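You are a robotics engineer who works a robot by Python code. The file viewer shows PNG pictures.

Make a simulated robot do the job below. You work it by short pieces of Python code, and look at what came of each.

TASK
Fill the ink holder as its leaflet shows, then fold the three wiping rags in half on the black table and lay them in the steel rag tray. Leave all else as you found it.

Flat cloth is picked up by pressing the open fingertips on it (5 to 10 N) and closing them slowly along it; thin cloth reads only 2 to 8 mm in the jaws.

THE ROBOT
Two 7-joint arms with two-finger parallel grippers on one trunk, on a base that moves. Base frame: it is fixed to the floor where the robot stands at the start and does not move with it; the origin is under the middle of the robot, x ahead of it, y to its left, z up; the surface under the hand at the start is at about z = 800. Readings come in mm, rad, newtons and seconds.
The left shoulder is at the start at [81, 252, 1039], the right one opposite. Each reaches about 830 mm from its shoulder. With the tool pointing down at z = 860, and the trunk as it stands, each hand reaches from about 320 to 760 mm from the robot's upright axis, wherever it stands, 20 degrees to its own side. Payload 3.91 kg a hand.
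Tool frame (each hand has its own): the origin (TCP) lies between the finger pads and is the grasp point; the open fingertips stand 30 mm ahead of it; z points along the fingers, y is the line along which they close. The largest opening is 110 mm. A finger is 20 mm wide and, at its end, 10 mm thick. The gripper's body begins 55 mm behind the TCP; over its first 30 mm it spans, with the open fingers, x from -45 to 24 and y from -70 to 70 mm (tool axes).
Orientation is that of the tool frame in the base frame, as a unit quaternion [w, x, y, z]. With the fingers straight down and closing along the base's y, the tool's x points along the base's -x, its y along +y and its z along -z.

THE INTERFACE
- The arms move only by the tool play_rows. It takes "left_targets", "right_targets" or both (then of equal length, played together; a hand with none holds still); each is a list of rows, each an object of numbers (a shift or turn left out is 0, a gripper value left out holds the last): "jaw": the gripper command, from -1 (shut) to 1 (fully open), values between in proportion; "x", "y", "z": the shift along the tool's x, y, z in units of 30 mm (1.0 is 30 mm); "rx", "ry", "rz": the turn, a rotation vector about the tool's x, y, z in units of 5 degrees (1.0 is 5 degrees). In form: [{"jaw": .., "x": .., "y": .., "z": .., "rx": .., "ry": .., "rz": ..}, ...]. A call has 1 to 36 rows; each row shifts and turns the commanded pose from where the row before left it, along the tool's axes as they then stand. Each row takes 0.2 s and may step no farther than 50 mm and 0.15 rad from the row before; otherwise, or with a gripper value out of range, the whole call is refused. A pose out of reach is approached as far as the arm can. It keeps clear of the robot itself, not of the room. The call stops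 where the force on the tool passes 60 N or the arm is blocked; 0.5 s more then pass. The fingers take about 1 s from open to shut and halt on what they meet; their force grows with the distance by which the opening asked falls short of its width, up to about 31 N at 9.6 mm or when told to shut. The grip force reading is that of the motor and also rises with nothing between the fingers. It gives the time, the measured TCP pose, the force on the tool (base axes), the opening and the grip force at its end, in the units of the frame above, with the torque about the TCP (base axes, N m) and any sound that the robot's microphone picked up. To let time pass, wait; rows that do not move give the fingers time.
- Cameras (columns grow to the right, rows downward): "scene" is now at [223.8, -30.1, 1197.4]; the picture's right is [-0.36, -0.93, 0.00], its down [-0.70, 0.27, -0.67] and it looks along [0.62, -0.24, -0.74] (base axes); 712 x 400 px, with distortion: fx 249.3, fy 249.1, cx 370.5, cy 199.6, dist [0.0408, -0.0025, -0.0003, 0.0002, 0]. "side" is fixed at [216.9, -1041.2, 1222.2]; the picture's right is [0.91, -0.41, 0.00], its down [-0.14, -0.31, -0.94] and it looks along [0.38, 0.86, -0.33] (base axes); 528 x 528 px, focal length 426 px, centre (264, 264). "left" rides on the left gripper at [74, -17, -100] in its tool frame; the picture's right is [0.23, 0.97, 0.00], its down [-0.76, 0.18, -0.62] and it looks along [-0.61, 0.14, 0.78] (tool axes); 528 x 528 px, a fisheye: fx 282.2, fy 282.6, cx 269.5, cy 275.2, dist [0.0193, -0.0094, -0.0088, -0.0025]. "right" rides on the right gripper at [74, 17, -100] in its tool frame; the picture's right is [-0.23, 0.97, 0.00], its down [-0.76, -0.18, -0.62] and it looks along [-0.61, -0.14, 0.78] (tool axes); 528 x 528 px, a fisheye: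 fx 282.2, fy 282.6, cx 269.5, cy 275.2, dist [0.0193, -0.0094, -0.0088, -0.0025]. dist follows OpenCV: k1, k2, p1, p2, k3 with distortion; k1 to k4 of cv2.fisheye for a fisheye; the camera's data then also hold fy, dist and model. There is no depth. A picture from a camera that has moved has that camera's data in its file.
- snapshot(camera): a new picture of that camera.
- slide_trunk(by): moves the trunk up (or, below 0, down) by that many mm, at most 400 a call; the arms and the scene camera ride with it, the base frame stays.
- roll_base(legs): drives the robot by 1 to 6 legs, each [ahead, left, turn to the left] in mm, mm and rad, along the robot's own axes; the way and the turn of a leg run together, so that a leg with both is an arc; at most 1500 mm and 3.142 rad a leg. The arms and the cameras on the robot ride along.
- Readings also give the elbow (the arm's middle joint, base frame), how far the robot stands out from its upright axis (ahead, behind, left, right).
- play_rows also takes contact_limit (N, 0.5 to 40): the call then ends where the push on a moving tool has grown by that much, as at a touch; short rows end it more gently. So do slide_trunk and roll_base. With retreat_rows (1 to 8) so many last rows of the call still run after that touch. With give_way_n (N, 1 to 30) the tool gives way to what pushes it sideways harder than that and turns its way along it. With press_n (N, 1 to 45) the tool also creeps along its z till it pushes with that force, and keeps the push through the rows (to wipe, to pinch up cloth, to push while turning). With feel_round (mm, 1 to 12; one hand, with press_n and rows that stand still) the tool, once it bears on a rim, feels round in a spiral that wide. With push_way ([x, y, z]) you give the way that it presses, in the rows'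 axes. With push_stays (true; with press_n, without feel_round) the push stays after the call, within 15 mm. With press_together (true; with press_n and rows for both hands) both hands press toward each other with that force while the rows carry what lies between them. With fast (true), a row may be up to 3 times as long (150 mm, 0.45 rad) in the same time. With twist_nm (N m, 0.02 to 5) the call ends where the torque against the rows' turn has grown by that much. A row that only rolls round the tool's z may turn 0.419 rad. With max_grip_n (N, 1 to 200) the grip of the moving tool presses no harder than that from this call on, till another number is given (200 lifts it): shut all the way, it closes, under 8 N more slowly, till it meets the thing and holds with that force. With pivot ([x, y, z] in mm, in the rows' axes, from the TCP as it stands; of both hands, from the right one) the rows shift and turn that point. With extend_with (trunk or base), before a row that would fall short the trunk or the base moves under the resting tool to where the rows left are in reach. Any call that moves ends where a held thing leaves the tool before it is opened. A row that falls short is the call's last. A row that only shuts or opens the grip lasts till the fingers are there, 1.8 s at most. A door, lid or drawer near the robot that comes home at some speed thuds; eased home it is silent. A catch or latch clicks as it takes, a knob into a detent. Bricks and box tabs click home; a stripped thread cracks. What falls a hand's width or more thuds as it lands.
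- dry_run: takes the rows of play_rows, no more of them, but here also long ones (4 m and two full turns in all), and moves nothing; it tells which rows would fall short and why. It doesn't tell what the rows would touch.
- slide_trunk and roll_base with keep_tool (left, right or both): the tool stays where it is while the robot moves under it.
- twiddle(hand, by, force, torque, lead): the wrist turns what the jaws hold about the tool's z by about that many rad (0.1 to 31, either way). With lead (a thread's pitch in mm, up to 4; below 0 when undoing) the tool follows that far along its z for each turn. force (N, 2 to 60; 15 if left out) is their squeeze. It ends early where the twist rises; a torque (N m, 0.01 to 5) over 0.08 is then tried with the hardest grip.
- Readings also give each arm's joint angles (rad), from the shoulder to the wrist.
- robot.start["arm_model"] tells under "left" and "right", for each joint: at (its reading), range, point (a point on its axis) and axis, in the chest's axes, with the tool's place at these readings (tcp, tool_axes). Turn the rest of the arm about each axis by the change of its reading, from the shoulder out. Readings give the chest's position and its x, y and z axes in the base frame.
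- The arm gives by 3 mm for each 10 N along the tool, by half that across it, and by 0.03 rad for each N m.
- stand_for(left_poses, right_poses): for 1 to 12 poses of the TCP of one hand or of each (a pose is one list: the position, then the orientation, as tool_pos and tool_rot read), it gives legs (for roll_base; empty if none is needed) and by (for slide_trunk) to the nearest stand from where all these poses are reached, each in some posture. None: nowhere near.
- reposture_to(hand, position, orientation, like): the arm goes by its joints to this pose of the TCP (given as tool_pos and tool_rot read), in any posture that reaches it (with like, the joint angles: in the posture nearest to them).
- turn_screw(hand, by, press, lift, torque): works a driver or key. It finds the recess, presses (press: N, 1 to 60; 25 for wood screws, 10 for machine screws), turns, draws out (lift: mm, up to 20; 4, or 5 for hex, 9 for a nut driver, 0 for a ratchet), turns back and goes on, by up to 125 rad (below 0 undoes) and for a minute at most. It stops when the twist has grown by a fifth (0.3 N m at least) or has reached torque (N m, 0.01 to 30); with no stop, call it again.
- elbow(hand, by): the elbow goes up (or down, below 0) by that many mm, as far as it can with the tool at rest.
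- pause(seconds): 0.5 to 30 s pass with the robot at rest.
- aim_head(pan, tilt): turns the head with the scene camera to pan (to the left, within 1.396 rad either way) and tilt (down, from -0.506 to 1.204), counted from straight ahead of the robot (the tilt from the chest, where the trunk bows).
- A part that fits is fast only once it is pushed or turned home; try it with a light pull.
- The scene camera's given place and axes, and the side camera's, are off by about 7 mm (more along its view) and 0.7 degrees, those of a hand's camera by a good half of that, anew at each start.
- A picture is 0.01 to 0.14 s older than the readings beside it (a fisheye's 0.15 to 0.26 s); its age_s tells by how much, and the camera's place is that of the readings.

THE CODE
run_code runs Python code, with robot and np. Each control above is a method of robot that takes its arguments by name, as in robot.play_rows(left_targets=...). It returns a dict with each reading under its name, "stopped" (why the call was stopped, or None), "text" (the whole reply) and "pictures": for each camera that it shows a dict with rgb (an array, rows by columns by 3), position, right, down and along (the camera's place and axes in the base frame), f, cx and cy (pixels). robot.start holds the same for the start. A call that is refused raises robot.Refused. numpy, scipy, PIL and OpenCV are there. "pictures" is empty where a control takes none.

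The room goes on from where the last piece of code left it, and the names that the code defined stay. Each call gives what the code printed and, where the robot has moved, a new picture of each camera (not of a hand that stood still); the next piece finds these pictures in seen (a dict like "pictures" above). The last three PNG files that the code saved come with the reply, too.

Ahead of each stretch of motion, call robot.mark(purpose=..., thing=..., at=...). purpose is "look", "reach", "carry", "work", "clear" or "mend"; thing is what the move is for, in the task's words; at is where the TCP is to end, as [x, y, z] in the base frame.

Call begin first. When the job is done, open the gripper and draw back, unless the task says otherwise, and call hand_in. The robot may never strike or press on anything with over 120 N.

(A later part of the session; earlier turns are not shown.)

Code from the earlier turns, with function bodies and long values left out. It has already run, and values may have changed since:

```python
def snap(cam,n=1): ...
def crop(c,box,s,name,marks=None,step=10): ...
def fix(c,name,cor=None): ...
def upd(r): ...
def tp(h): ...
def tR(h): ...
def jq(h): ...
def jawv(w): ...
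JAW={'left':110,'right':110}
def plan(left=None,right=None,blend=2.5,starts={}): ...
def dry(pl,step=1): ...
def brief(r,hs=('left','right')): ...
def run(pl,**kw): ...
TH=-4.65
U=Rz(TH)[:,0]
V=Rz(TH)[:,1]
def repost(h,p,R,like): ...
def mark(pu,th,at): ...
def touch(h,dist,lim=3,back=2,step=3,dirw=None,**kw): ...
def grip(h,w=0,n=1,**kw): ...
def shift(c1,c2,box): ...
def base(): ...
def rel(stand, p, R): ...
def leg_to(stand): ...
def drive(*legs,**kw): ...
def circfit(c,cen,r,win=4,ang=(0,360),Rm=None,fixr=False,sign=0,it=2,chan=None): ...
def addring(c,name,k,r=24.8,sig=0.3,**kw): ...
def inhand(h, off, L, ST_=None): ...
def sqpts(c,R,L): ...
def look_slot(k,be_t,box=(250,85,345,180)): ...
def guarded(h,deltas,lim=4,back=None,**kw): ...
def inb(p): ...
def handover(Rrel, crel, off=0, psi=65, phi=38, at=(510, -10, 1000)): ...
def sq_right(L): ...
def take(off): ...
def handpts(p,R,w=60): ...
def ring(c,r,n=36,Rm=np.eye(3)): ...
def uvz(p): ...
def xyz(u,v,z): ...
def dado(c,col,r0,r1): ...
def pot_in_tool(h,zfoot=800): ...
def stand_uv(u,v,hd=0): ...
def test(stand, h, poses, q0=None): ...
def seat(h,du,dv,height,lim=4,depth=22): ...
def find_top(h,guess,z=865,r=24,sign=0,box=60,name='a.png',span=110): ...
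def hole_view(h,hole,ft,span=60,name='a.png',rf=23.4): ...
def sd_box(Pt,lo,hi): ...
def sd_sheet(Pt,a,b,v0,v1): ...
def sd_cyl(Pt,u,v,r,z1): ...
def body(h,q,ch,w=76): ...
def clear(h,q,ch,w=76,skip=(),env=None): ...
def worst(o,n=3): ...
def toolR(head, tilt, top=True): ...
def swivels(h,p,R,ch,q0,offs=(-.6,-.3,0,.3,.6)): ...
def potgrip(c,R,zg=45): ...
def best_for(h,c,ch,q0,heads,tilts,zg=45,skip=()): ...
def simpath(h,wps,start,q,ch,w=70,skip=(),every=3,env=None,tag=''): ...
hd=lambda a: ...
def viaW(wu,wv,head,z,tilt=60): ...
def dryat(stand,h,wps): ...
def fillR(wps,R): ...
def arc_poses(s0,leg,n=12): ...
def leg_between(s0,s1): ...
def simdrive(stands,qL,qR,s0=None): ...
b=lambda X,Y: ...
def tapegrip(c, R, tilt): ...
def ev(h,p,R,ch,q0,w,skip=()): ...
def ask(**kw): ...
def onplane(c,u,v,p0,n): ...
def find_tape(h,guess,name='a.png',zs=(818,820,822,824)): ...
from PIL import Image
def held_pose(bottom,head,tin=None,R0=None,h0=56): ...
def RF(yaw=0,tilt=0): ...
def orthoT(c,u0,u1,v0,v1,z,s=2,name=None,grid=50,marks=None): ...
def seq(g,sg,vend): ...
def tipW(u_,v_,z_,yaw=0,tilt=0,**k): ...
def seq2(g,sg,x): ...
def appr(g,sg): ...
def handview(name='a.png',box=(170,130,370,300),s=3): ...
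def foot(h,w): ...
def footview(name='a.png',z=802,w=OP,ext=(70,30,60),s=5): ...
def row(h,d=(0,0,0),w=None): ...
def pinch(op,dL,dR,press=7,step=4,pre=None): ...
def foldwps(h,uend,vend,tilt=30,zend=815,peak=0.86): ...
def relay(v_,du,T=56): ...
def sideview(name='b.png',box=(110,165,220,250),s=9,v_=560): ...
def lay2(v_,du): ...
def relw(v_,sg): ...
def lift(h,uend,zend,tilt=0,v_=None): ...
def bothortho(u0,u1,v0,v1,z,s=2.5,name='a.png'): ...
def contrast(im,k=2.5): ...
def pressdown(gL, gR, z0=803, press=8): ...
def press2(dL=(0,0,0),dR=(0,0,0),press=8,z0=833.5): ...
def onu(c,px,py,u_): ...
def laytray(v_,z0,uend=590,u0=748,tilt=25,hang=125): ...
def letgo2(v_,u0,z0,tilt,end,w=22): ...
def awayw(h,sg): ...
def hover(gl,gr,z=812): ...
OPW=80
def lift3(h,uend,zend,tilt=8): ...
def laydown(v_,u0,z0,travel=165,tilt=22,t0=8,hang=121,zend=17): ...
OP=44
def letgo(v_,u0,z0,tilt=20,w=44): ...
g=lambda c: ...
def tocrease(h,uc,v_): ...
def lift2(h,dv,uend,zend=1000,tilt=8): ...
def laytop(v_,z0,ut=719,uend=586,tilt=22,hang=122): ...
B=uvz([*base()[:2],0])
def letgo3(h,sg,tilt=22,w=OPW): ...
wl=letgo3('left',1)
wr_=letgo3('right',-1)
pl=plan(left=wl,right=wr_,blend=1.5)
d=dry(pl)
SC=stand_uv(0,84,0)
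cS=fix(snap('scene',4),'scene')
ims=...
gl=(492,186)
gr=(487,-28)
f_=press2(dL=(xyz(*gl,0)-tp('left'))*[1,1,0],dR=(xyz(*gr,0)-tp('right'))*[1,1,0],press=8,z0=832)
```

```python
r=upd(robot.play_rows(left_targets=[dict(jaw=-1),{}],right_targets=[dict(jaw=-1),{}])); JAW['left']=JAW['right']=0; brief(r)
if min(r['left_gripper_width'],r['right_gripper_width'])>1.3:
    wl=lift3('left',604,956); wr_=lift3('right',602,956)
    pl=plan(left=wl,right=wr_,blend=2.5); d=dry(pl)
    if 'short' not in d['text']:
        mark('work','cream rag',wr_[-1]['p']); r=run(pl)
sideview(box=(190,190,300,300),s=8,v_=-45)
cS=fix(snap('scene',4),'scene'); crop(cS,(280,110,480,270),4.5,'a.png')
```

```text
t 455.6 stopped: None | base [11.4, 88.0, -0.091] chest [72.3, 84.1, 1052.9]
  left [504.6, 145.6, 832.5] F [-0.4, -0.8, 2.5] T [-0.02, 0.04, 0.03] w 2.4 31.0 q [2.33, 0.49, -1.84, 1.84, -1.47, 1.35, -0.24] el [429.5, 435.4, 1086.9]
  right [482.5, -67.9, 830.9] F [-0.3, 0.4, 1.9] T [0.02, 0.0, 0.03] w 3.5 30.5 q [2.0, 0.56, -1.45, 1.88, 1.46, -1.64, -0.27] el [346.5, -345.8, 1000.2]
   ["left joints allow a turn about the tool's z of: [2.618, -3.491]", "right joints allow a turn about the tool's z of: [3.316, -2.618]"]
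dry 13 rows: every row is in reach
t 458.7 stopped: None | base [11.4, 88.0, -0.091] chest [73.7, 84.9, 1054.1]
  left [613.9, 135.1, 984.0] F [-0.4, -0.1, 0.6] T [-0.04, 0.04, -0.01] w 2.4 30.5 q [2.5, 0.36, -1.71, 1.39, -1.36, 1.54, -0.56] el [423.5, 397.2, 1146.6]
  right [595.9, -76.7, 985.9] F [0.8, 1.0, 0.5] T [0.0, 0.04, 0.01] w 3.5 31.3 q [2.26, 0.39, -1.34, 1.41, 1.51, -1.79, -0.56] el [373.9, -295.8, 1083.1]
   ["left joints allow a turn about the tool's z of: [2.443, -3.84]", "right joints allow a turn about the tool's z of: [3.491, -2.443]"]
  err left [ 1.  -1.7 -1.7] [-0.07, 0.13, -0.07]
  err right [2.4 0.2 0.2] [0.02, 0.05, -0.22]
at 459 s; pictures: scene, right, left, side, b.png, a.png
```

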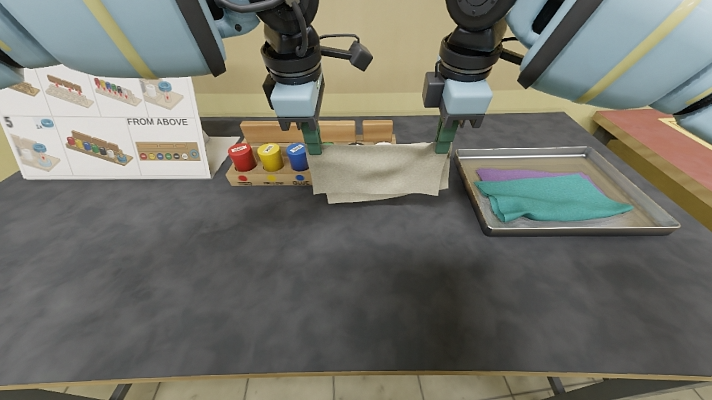

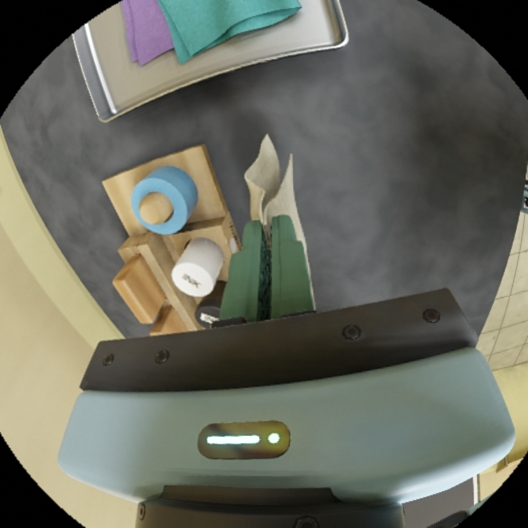

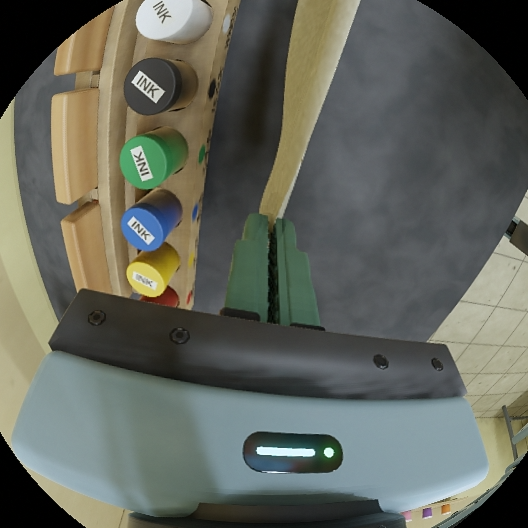

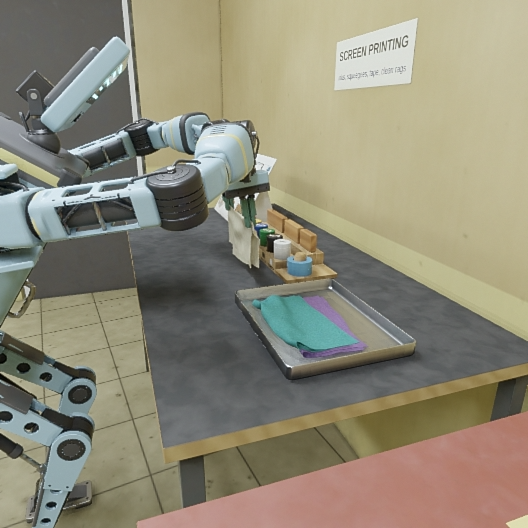

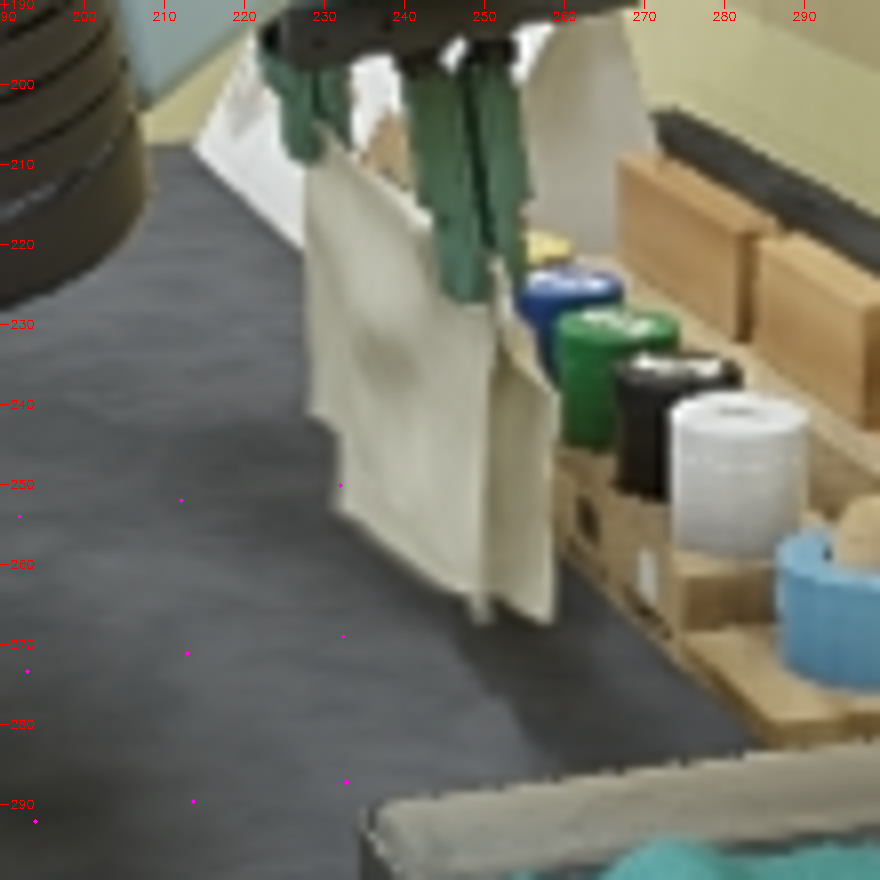

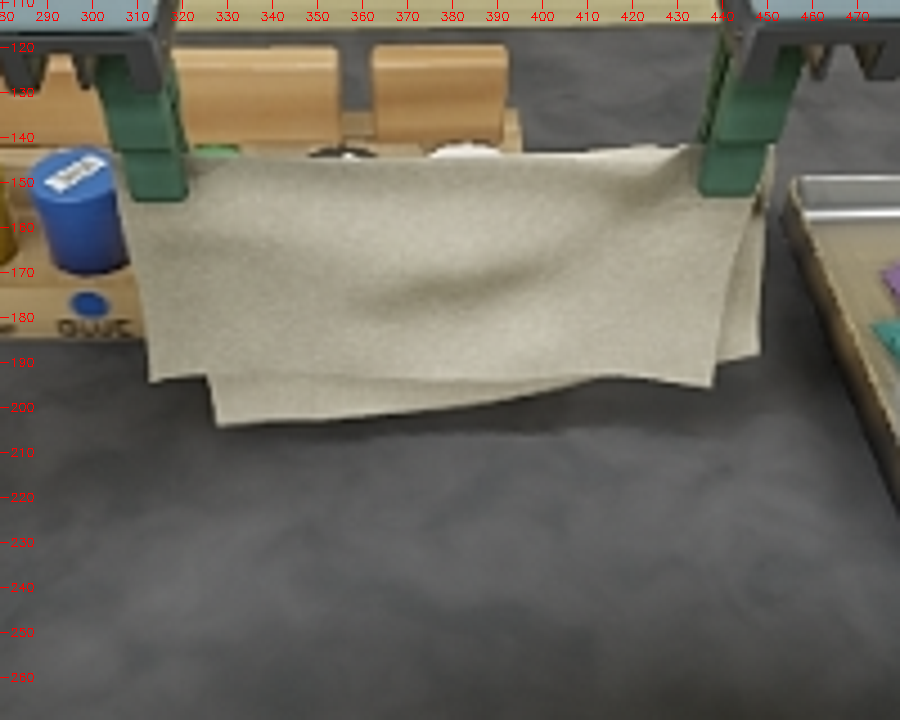

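```python
vl,vr=uvz(tp('left'))[1],uvz(tp('right'))[1]; print(vl,vr)
wl=laydown(185,605,800,travel=168,hang=132); wr_=laydown(-28,604,800,travel=168,hang=132)
pl=plan(left=wl,right=wr_,blend=2); d=dry(pl)
if 'short' not in d['text']:
    mark('work','cream rag',wr_[-1]['p']); r=run(pl)
    wl=letgo(185,437,817,22); wr_=letgo(-28,436,817,22)
    pl=plan(left=wl,right=wr_,blend=1.5); d=dry(pl)
    if 'short' not in d['text']:
        mark('clear','cream rag',wr_[-1]['p']); r=run(pl)
bothortho(380,600,-80,230,803,2,'a.png'); sideview(box=(150,245,260,310),s=9,v_=-45)
```

```text
184.42342398924214 -28.13867633757762
dry 15 rows: every row is in reach
t 463.3 stopped: None | base [11.4, 88.0, -0.091] chest [73.7, 84.9, 1054.2]
  left [439.5, 150.9, 845.7] F [-0.7, -0.5, -0.3] T [-0.01, 0.05, 0.0] w 2.4 31.3 q [2.42, 0.52, -1.91, 2.32, -1.92, 1.35, 0.29] el [416.3, 446.7, 1114.9]
  right [420.1, -63.8, 844.7] F [0.6, 1.1, -0.2] T [0.01, 0.02, 0.02] w 3.5 31.6 q [2.01, 0.64, -1.51, 2.35, 1.09, -1.68, 0.1] el [333.0, -364.9, 1003.4]
   ["left joints allow a turn about the tool's z of: [3.491, -2.967]", "right joints allow a turn about the tool's z of: [3.142, -3.316]"]
  err left [0.1 1.  0.9] [-0.11, 0.21, -0.25]
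  err right [-1.  -1.5 -0.1] [0.24, -0.04, -0.01]
dry 6 rows: every row is in reach
t 464.9 stopped: None | base [11.4, 87.9, -0.091] chest [73.6, 84.9, 1054.4]
  left [428.1, 151.4, 876.6] F [0.1, 0.0, -0.2] T [-0.01, -0.03, -0.01] w 44.2 0.0 q [2.42, 0.55, -1.78, 2.13, -1.42, 1.4, -0.02] el [412.3, 455.9, 1113.8]
  right [409.1, -59.2, 877.5] F [-0.5, -0.4, 0.2] T [0.01, 0.01, -0.02] w 43.8 0.2 q [2.06, 0.6, -1.38, 2.14, 1.57, -1.72, -0.05] el [342.3, -358.3, 1022.7]
   ["left joints allow a turn about the tool's z of: [2.967, -3.142]", "right joints allow a turn about the tool's z of: [2.967, -2.967]"]
  err left [-0.5  0.7 -0.4] [0.15, -0.33, 0.19]
  err right [-1.3  2.3  0.5] [0.16, -0.17, 0.11]
at 465 s; pictures: scene, right, left, side, a.png, b.png
```

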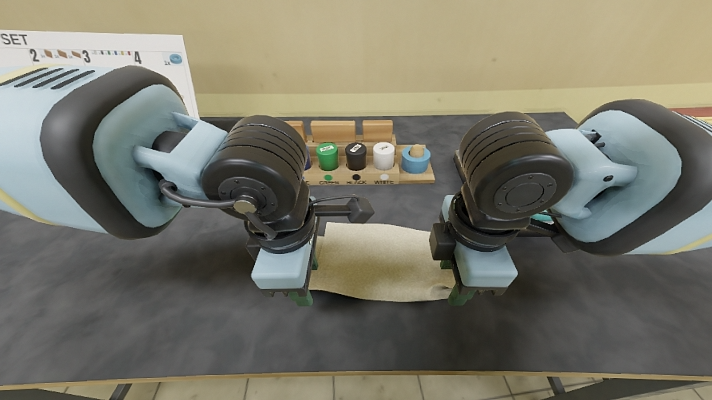

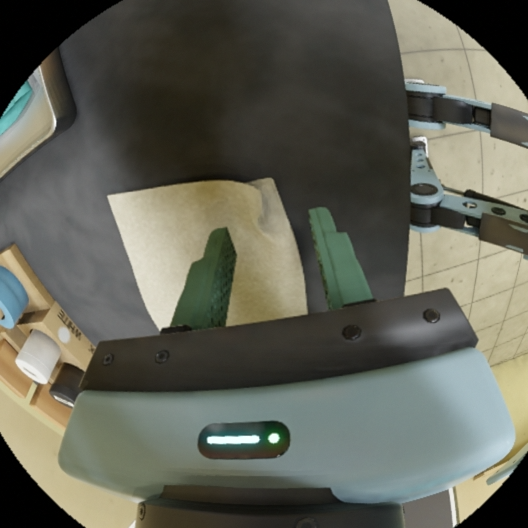

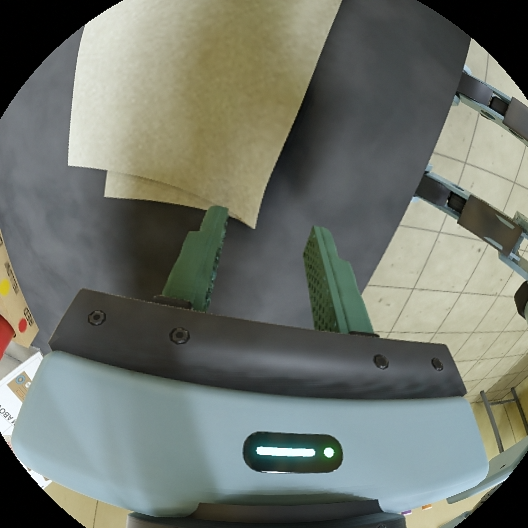

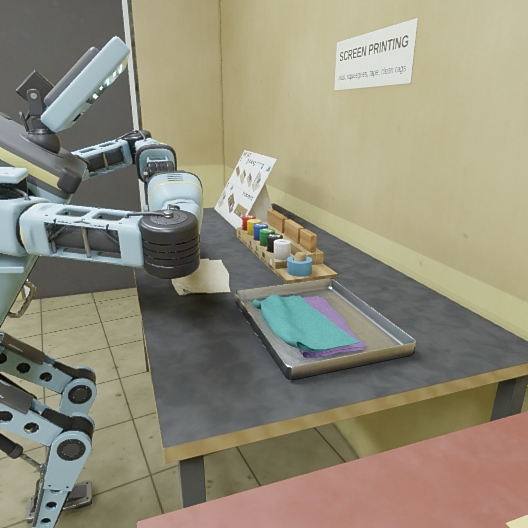

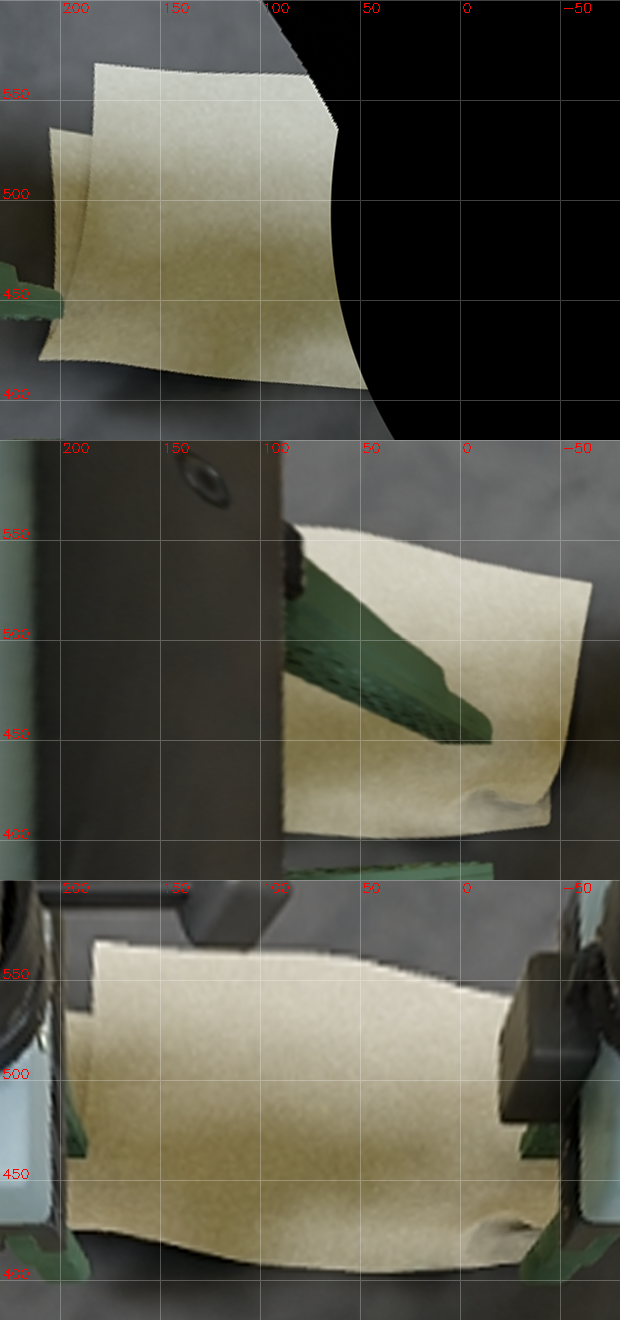

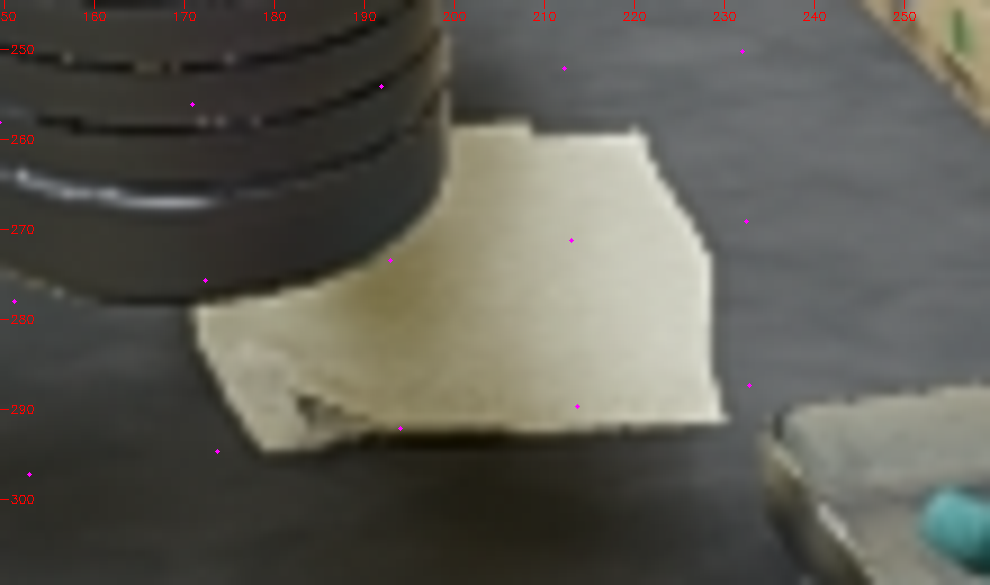

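```python
pl=plan(left=[tipW(450,180,835,90,0,w=24,v=22),tipW(478,172,815,90,0,w=8,v=14)],right=[tipW(470,-34,835,90,0,w=24,v=24),tipW(500,-30,815,90,0,w=8,v=14)],blend=1.5)
mark('work','cream rag',xyz(503,-15,833)); r=run(pl)
f_=press2(press=6,z0=833)
if f_>3.5:
    n=6; dL=-U*31+V*10; dR=U*3+V*16
    def rowr(h,d_,a): o=row(h,d_); o['rz']=-a/5; return o
    r=upd(robot.play_rows(left_targets=[rowr('left',dL/n,0.8)]*n,right_targets=[rowr('right',dR/n,0.8)]*n,press_n=5)); brief(r); print(uvz(tp('left')),uvz(tp('right')))
bothortho(380,600,-80,230,803,2,'a.png')
```

```text
t 466.7 stopped: None | base [11.4, 88.0, -0.091] chest [73.2, 84.7, 1053.7]
  left [490.4, 134.2, 844.4] F [-0.2, 0.1, -0.6] T [0.0, 0.02, 0.04] w 8.3 0.0 q [2.35, 0.46, -1.83, 1.87, -1.45, 1.36, -0.18] el [429.8, 429.1, 1095.0]
  right [497.2, -71.1, 843.3] F [1.2, 0.9, 0.0] T [0.0, 0.02, 0.0] w 9.9 0.1 q [2.02, 0.55, -1.43, 1.82, 1.48, -1.68, -0.32] el [350.5, -342.3, 1006.0]
   ["left joints allow a turn about the tool's z of: [2.793, -3.491]", "right joints allow a turn about the tool's z of: [3.316, -2.618]"]
  err left [ 0.   1.5 -0.6] [0.16, -0.01, 0.19]
  err right [ 1.3 -0.7 -1.7] [-0.3, 0.5, 0.19]
t 468.4 stopped: None | base [11.4, 88.0, -0.091] chest [72.8, 84.2, 1054.5]
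  left [490.1, 132.5, 832.8] F [0.4, -0.3, 6.5] T [0.02, 0.01, 0.03] w 8.3 0.3 q [2.33, 0.46, -1.84, 1.87, -1.48, 1.35, -0.18] el [428.9, 428.7, 1088.7]
  right [497.3, -70.8, 832.6] F [0.1, 0.7, 6.4] T [0.03, 0.0, -0.03] w 6.7 0.1 q [2.0, 0.55, -1.44, 1.82, 1.46, -1.66, -0.32] el [351.3, -341.4, 1006.6]
   ["left joints allow a turn about the tool's z of: [2.793, -3.142]", "right joints allow a turn about the tool's z of: [3.316, -2.618]"]
[477.7 171.8 832.8] [501.4 -30.3 832.6]
t 470.0 stopped: None | base [11.4, 88.0, -0.091] chest [73.2, 83.9, 1054.5]
  left [460.9, 143.9, 832.6] F [2.9, -1.3, 6.4] T [-0.01, -0.08, 0.03] w 8.3 0.1 q [2.34, 0.51, -1.84, 2.0, -1.5, 1.34, -0.02] el [423.8, 440.6, 1086.2]
  right [501.0, -56.2, 832.7] F [-0.8, -2.2, 5.0] T [-0.06, -0.01, -0.01] w 6.8 0.0 q [2.0, 0.5, -1.44, 1.78, 1.45, -1.66, -0.39] el [357.3, -327.8, 999.4]
   ["left joints allow a turn about the tool's z of: [2.967, -2.967]", "right joints allow a turn about the tool's z of: [3.491, -2.618]"]
[447.7 180.8 832.6] [503.9 -15.4 832.7]
at 470 s; pictures: scene, right, left, side, a.png
```

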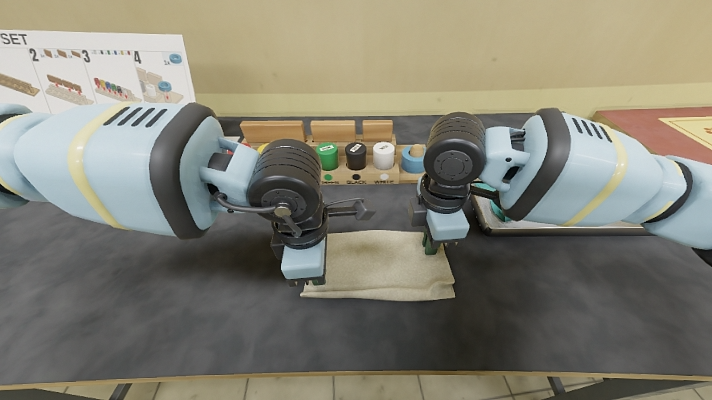

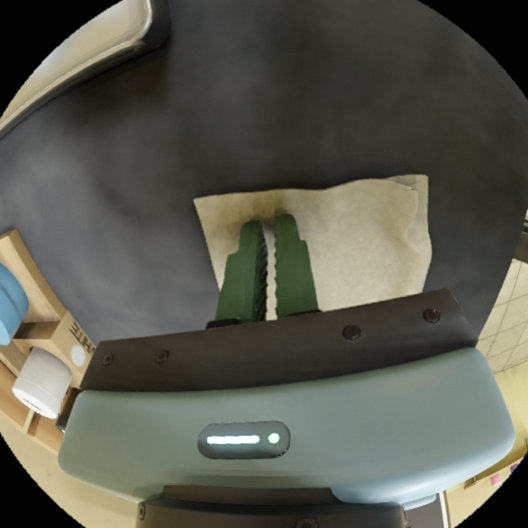

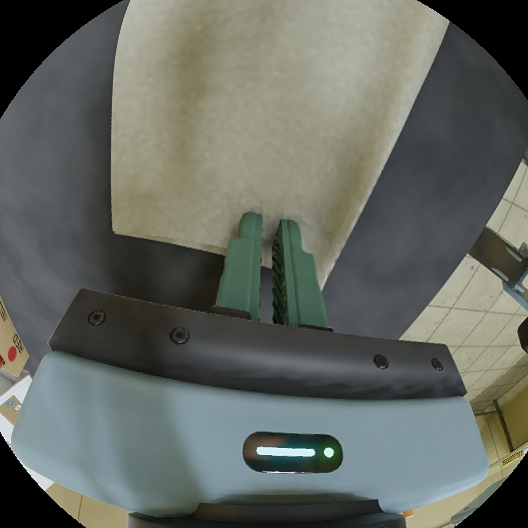

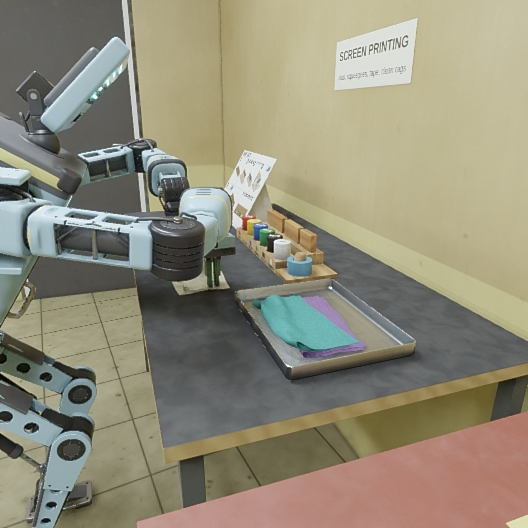

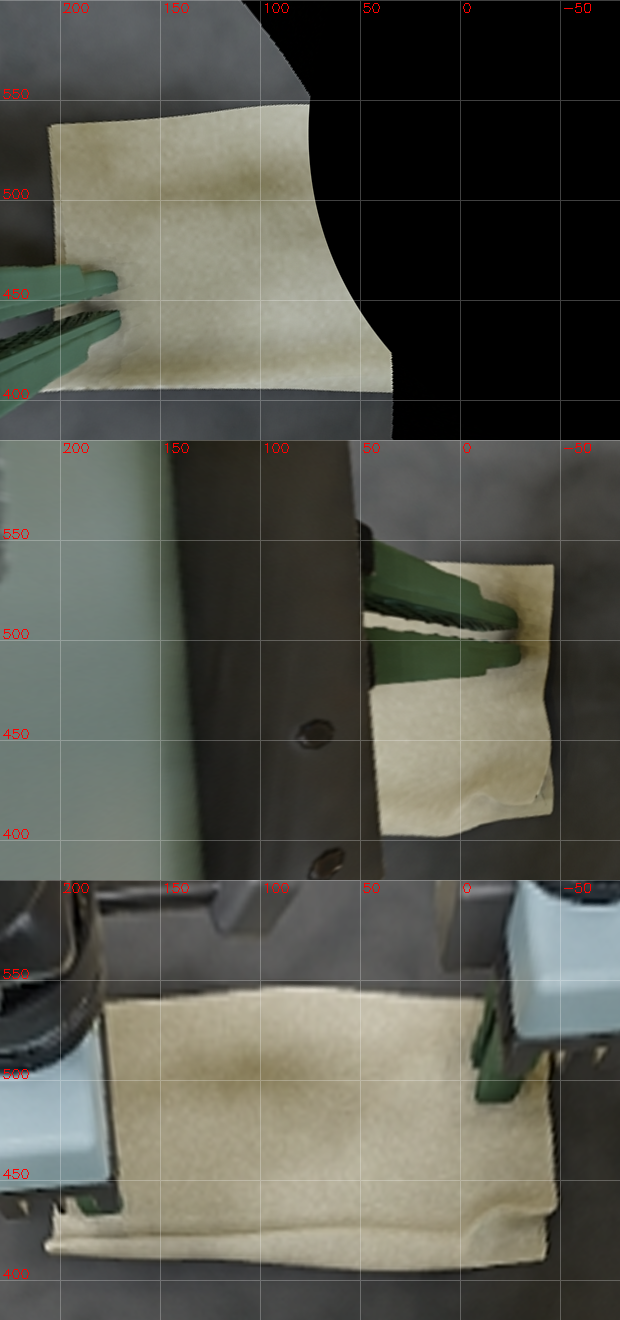

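```python
def tocrease(h,uc,v_):
    u0,v0,z0=uvz(tp(h)); return [tipW(u0,v0,z0-30+13,90,0,v=9),tipW((u0+uc)/2,v_,829,90,1,w=30,v=20),tipW(uc,v_,821,90,2,w=OP,v=14)]
pl=plan(left=tocrease('left',411,184),right=tocrease('right',418,-24),blend=1.5)
mark('reach','cream rag',xyz(431,-24,833)); r=run(pl)
ims=footview(z=805,ext=(50,50,50),s=5)
```

```text
t 473.0 stopped: None | base [11.4, 87.9, -0.091] chest [73.4, 84.9, 1053.6]
  left [421.6, 151.7, 849.0] F [0.6, 0.1, 0.4] T [0.01, 0.01, 0.0] w 44.7 0.1 q [2.37, 0.54, -1.82, 2.16, -1.52, 1.36, 0.04] el [421.0, 452.1, 1098.9]
  right [412.0, -57.4, 849.8] F [0.7, 0.7, 0.5] T [-0.02, -0.01, -0.02] w 43.0 0.0 q [2.0, 0.6, -1.42, 2.16, 1.47, -1.69, -0.04] el [341.2, -354.4, 1001.7]
   ["left joints allow a turn about the tool's z of: [2.967, -2.967]", "right joints allow a turn about the tool's z of: [2.967, -2.967]"]
  err left [-1.9  1.5 -2. ] [0.25, 0.37, 0.52]
  err right [-1.6  0.3 -1.2] [0.15, -0.2, 0.03]
at 473 s; pictures: scene, right, left, side, a.png
```

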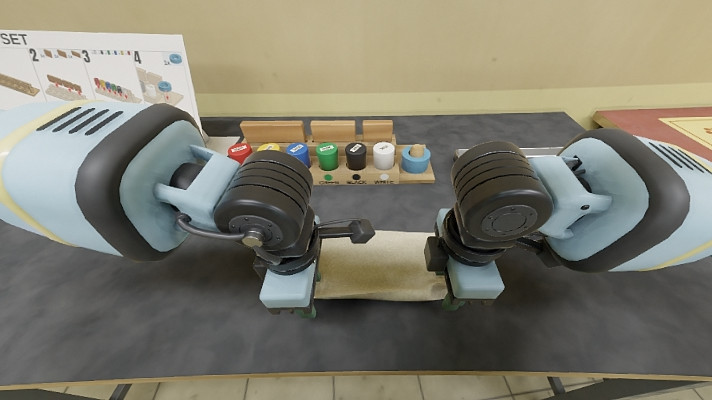

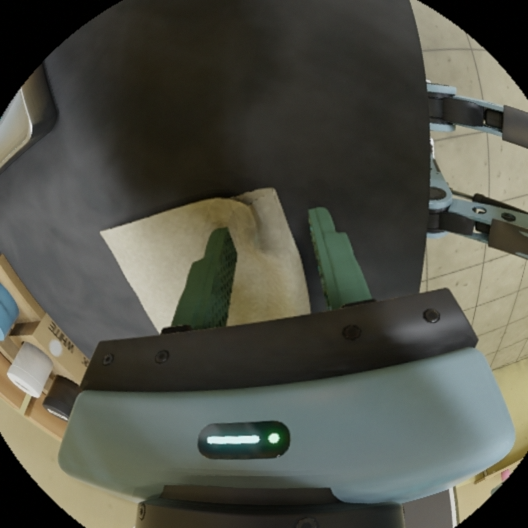

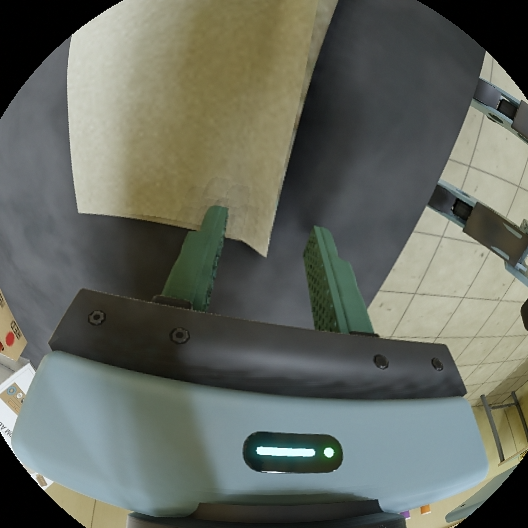

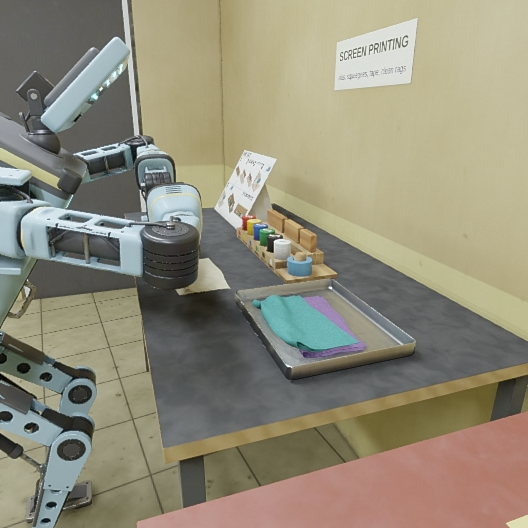

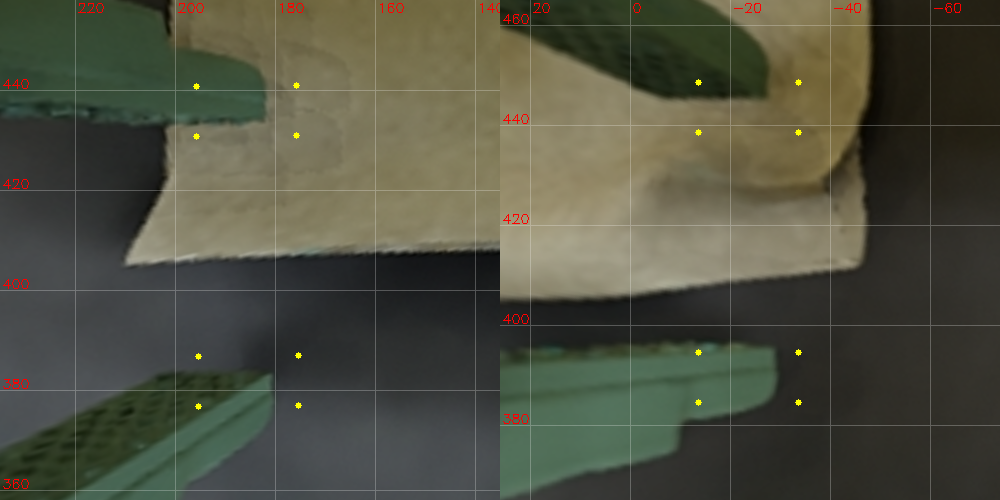

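```python
f_=press2(dL=U*5-V*1,dR=U*1,press=8,z0=833)
if f_>4.5: r=pinch(OP,U*16,U*15,press=8,step=4.4,pre=([{}],[{}]))
handview(box=(60,100,380,330),s=2)
bothortho(380,600,-80,230,803,2,'b.png')
```

```text
t 474.7 stopped: None | base [11.4, 88.0, -0.091] chest [72.0, 85.7, 1053.8]
  left [426.6, 149.6, 831.8] F [-1.0, 0.9, 7.7] T [0.04, -0.17, 0.03] w 43.9 0.0 q [2.34, 0.53, -1.84, 2.14, -1.57, 1.34, 0.04] el [421.1, 449.1, 1091.7]
  right [414.0, -59.0, 831.3] F [-0.8, 0.4, 6.5] T [-0.05, -0.14, -0.03] w 43.0 0.1 q [1.97, 0.6, -1.44, 2.15, 1.41, -1.67, -0.05] el [339.3, -356.1, 994.3]
   ["left joints allow a turn about the tool's z of: [2.967, -2.967]", "right joints allow a turn about the tool's z of: [3.142, -2.967]"]
[413.1 183.7 831.8] [417.4 -25.2 831.3]
t 477.5 stopped: None | base [11.4, 88.0, -0.091] chest [71.5, 85.7, 1053.8]
  left [440.2, 146.9, 833.5] F [-6.2, -0.3, 9.5] T [-0.07, 0.1, 0.0] w 6.2 22.8 q [2.33, 0.53, -1.83, 2.09, -1.55, 1.35, -0.02] el [421.7, 450.4, 1087.6]
  right [429.0, -57.4, 832.2] F [-2.4, 1.8, 6.9] T [0.01, 0.1, 0.03] w 2.5 30.4 q [1.97, 0.6, -1.44, 2.1, 1.43, -1.66, -0.11] el [338.4, -356.1, 995.2]
   ["left joints allow a turn about the tool's z of: [2.967, -2.967]", "right joints allow a turn about the tool's z of: [3.142, -2.793]"]
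[426.8 182.1 833.5] [432.2 -22.4 832.2]
at 478 s; pictures: scene, right, left, side, a.png, b.png
```

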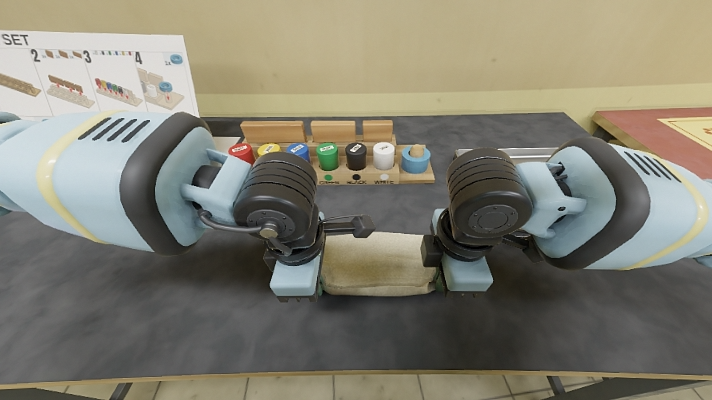

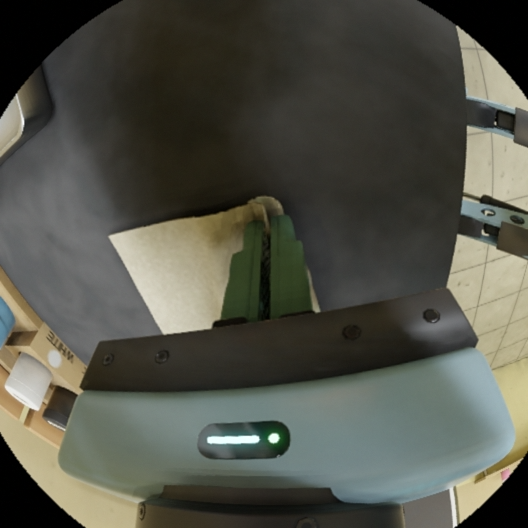

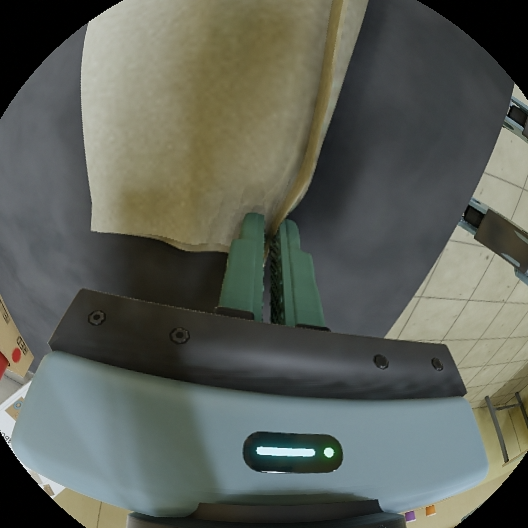

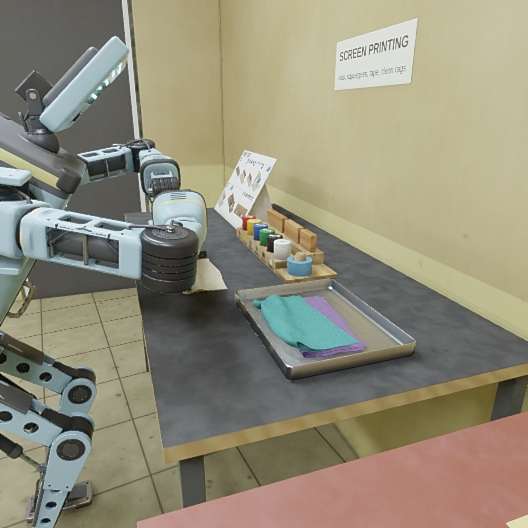

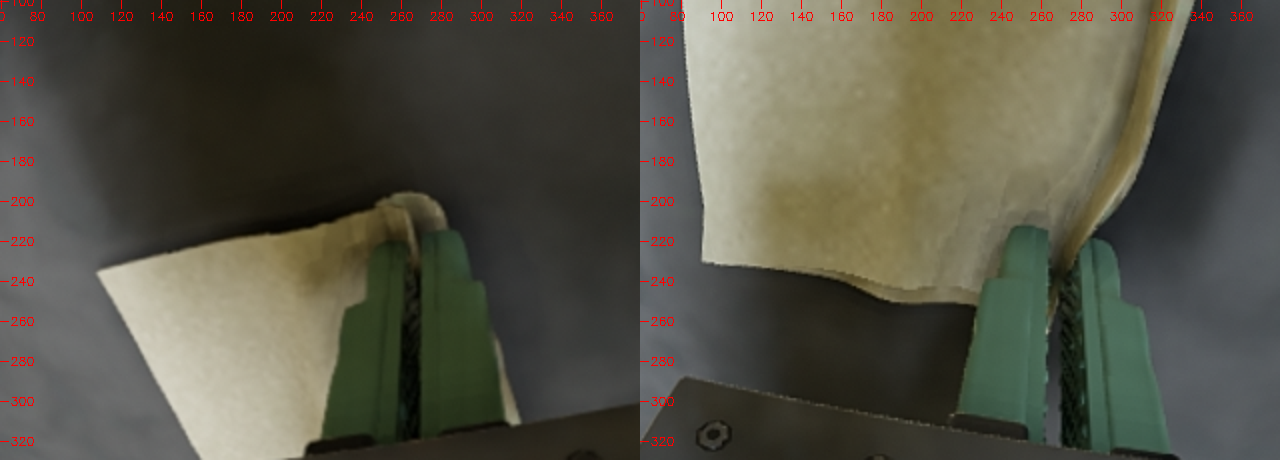

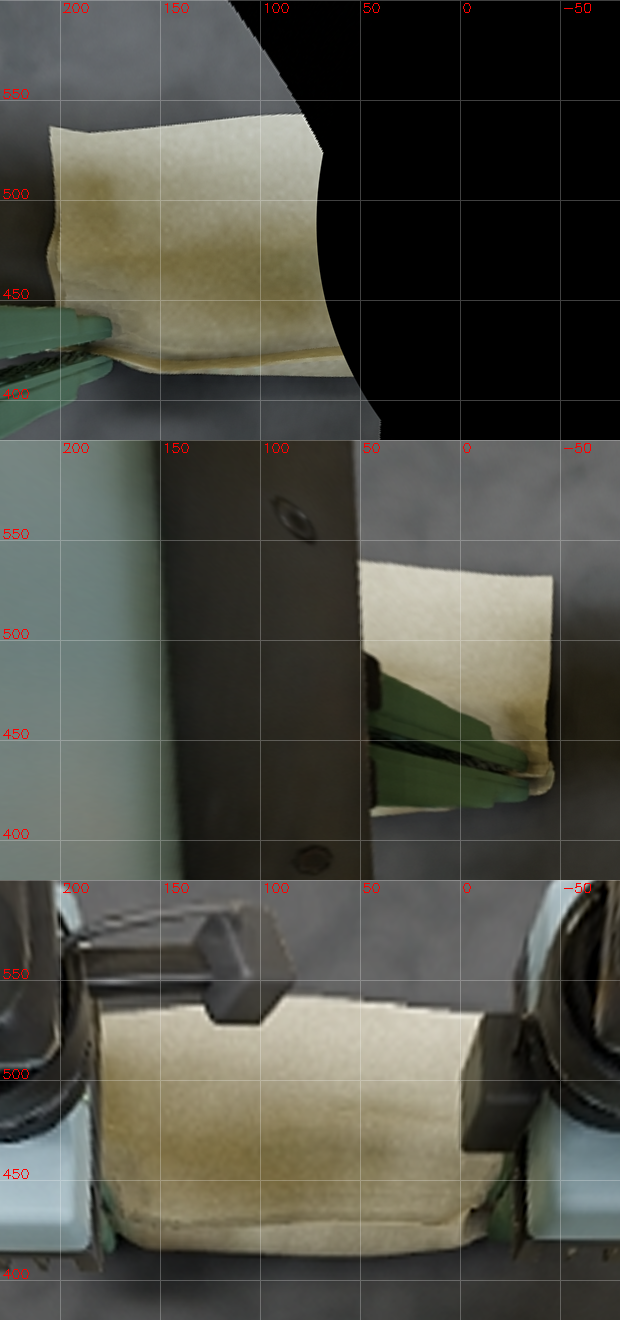

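```python
B=uvz([*base()[:2],0])
wl=lift2('left',-2,B[0]+615); wr_=lift2('right',2,B[0]+615)
pl=plan(left=wl,right=wr_,blend=2.5); d=dry(pl)
if 'short' not in d['text']:
    mark('carry','cream rag',xyz(600,-398,860)); r=run(pl)
cS=fix(snap('scene',4),'scene'); crop(cS,(280,70,480,230),4,'a.png'); sideview(box=(190,160,300,280),s=7,v_=-45)
```

```text
dry 15 rows: every row is in reach
t 481.0 stopped: None | base [11.4, 88.0, -0.091] chest [72.9, 84.2, 1054.2]
  left [629.0, 131.5, 1026.0] F [0.2, -0.6, -0.7] T [0.03, 0.04, 0.03] w 2.4 30.7 q [2.53, 0.3, -1.66, 1.24, -1.35, 1.63, -0.63] el [422.7, 378.9, 1159.6]
  right [612.7, -71.2, 1028.1] F [0.2, -0.3, -0.7] T [-0.02, 0.01, -0.03] w 2.5 30.6 q [2.36, 0.31, -1.36, 1.24, 1.56, -1.82, -0.65] el [375.9, -271.5, 1115.4]
   ["left joints allow a turn about the tool's z of: [2.269, -3.665]", "right joints allow a turn about the tool's z of: [3.665, -2.269]"]
  err left [ 1.4  1.9 -3.7] [-0.02, -0.12, 0.18]
  err right [ 1.3 -1.  -1.6] [-0.23, 0.14, -0.08]
at 482 s; pictures: scene, right, left, side, a.png, b.png
```

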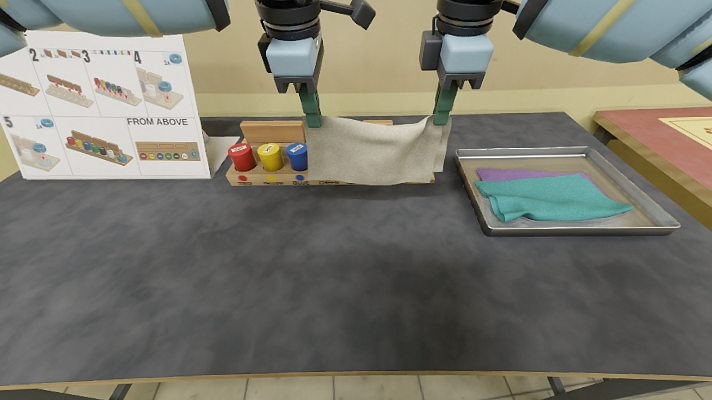

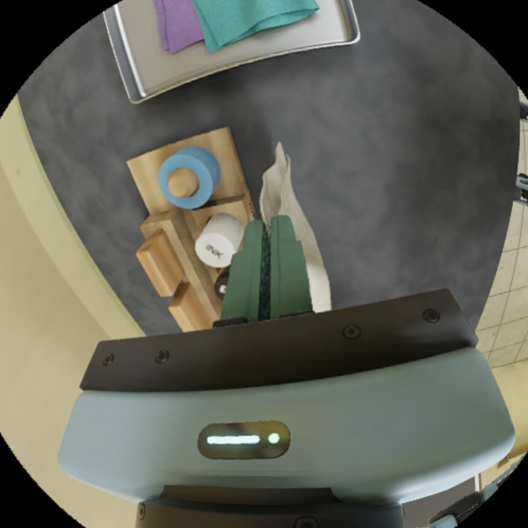

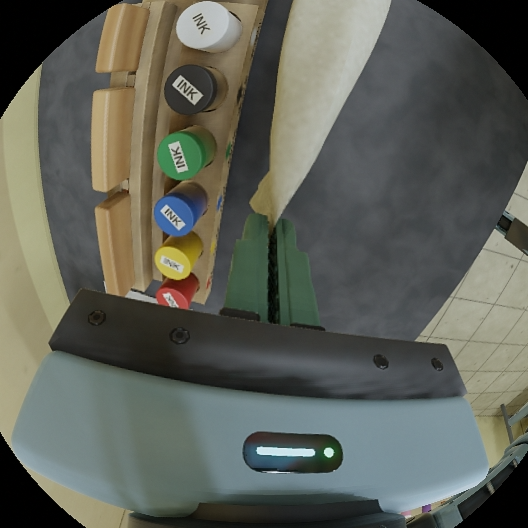

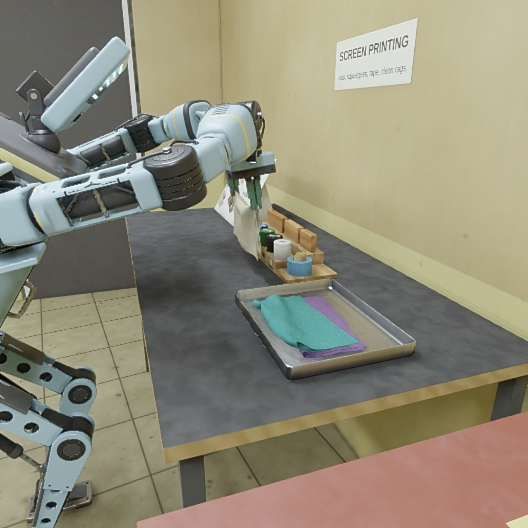

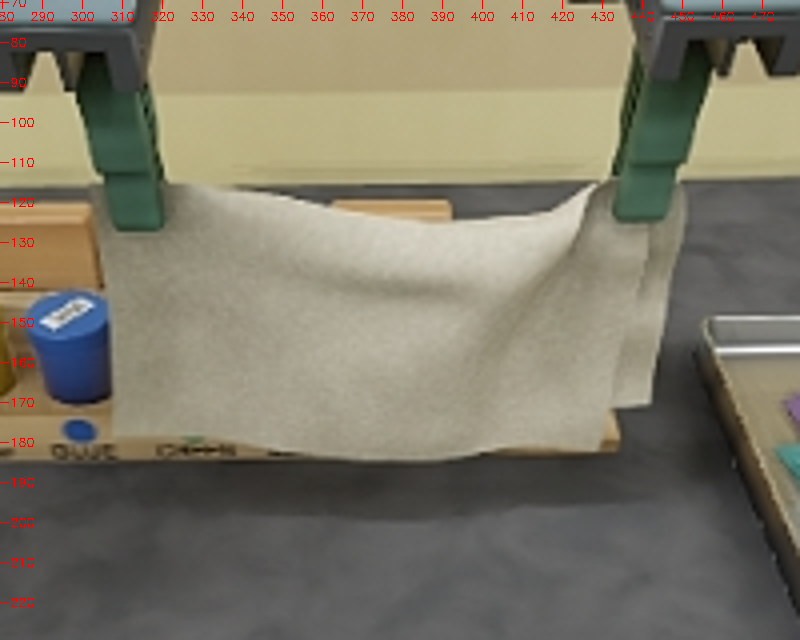

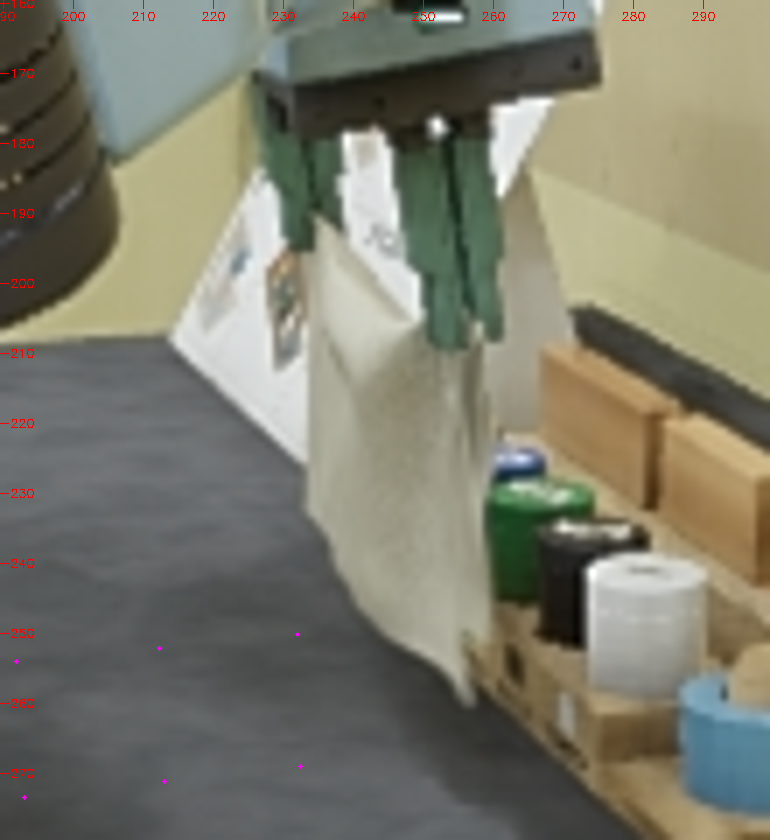

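```python
STR=stand_uv(98,-288,0)
r=drive(leg_to(STR))
print(uvz([*base()[:2],0]),base()[2]-TH,uvz(tp('left')),uvz(tp('right')))
cS=fix(snap('scene',4),'scene'); orthoT(cS,500,800,-480,-110,812,2.2,'a.png')
cR=fix(snap('right',4),'right'); cL=fix(snap('left',4),'left'); cD=fix(snap('side',4),'side'); crop(cD,(230,230,430,390),5,'b.png',step=20)
```

```text
t 485.8 stopped: None | base [76.3, -294.5, -0.075] chest [138.4, -300.4, 1053.1]
  left [692.7, -249.4, 1026.0] F [0.2, 0.0, 0.1] T [0.03, 0.02, -0.03] w 2.4 30.3 q [2.53, 0.3, -1.66, 1.23, -1.35, 1.63, -0.63] el [481.1, -1.5, 1158.5]
  right [678.3, -450.2, 1028.9] F [0.2, 0.3, -0.6] T [0.02, 0.03, -0.01] w 2.5 30.8 q [2.36, 0.32, -1.36, 1.24, 1.56, -1.82, -0.65] el [443.0, -650.9, 1116.3]
stands out [662.0, 315.0, 393.0, 402.0]
[  99.9 -287.3    0. ] 0.3528165365188265 [ 710.6 -192.4 1026. ] [ 712.6 -393.7 1028.9]
at 486 s; pictures: scene, right, left, side, a.png, b.png
```

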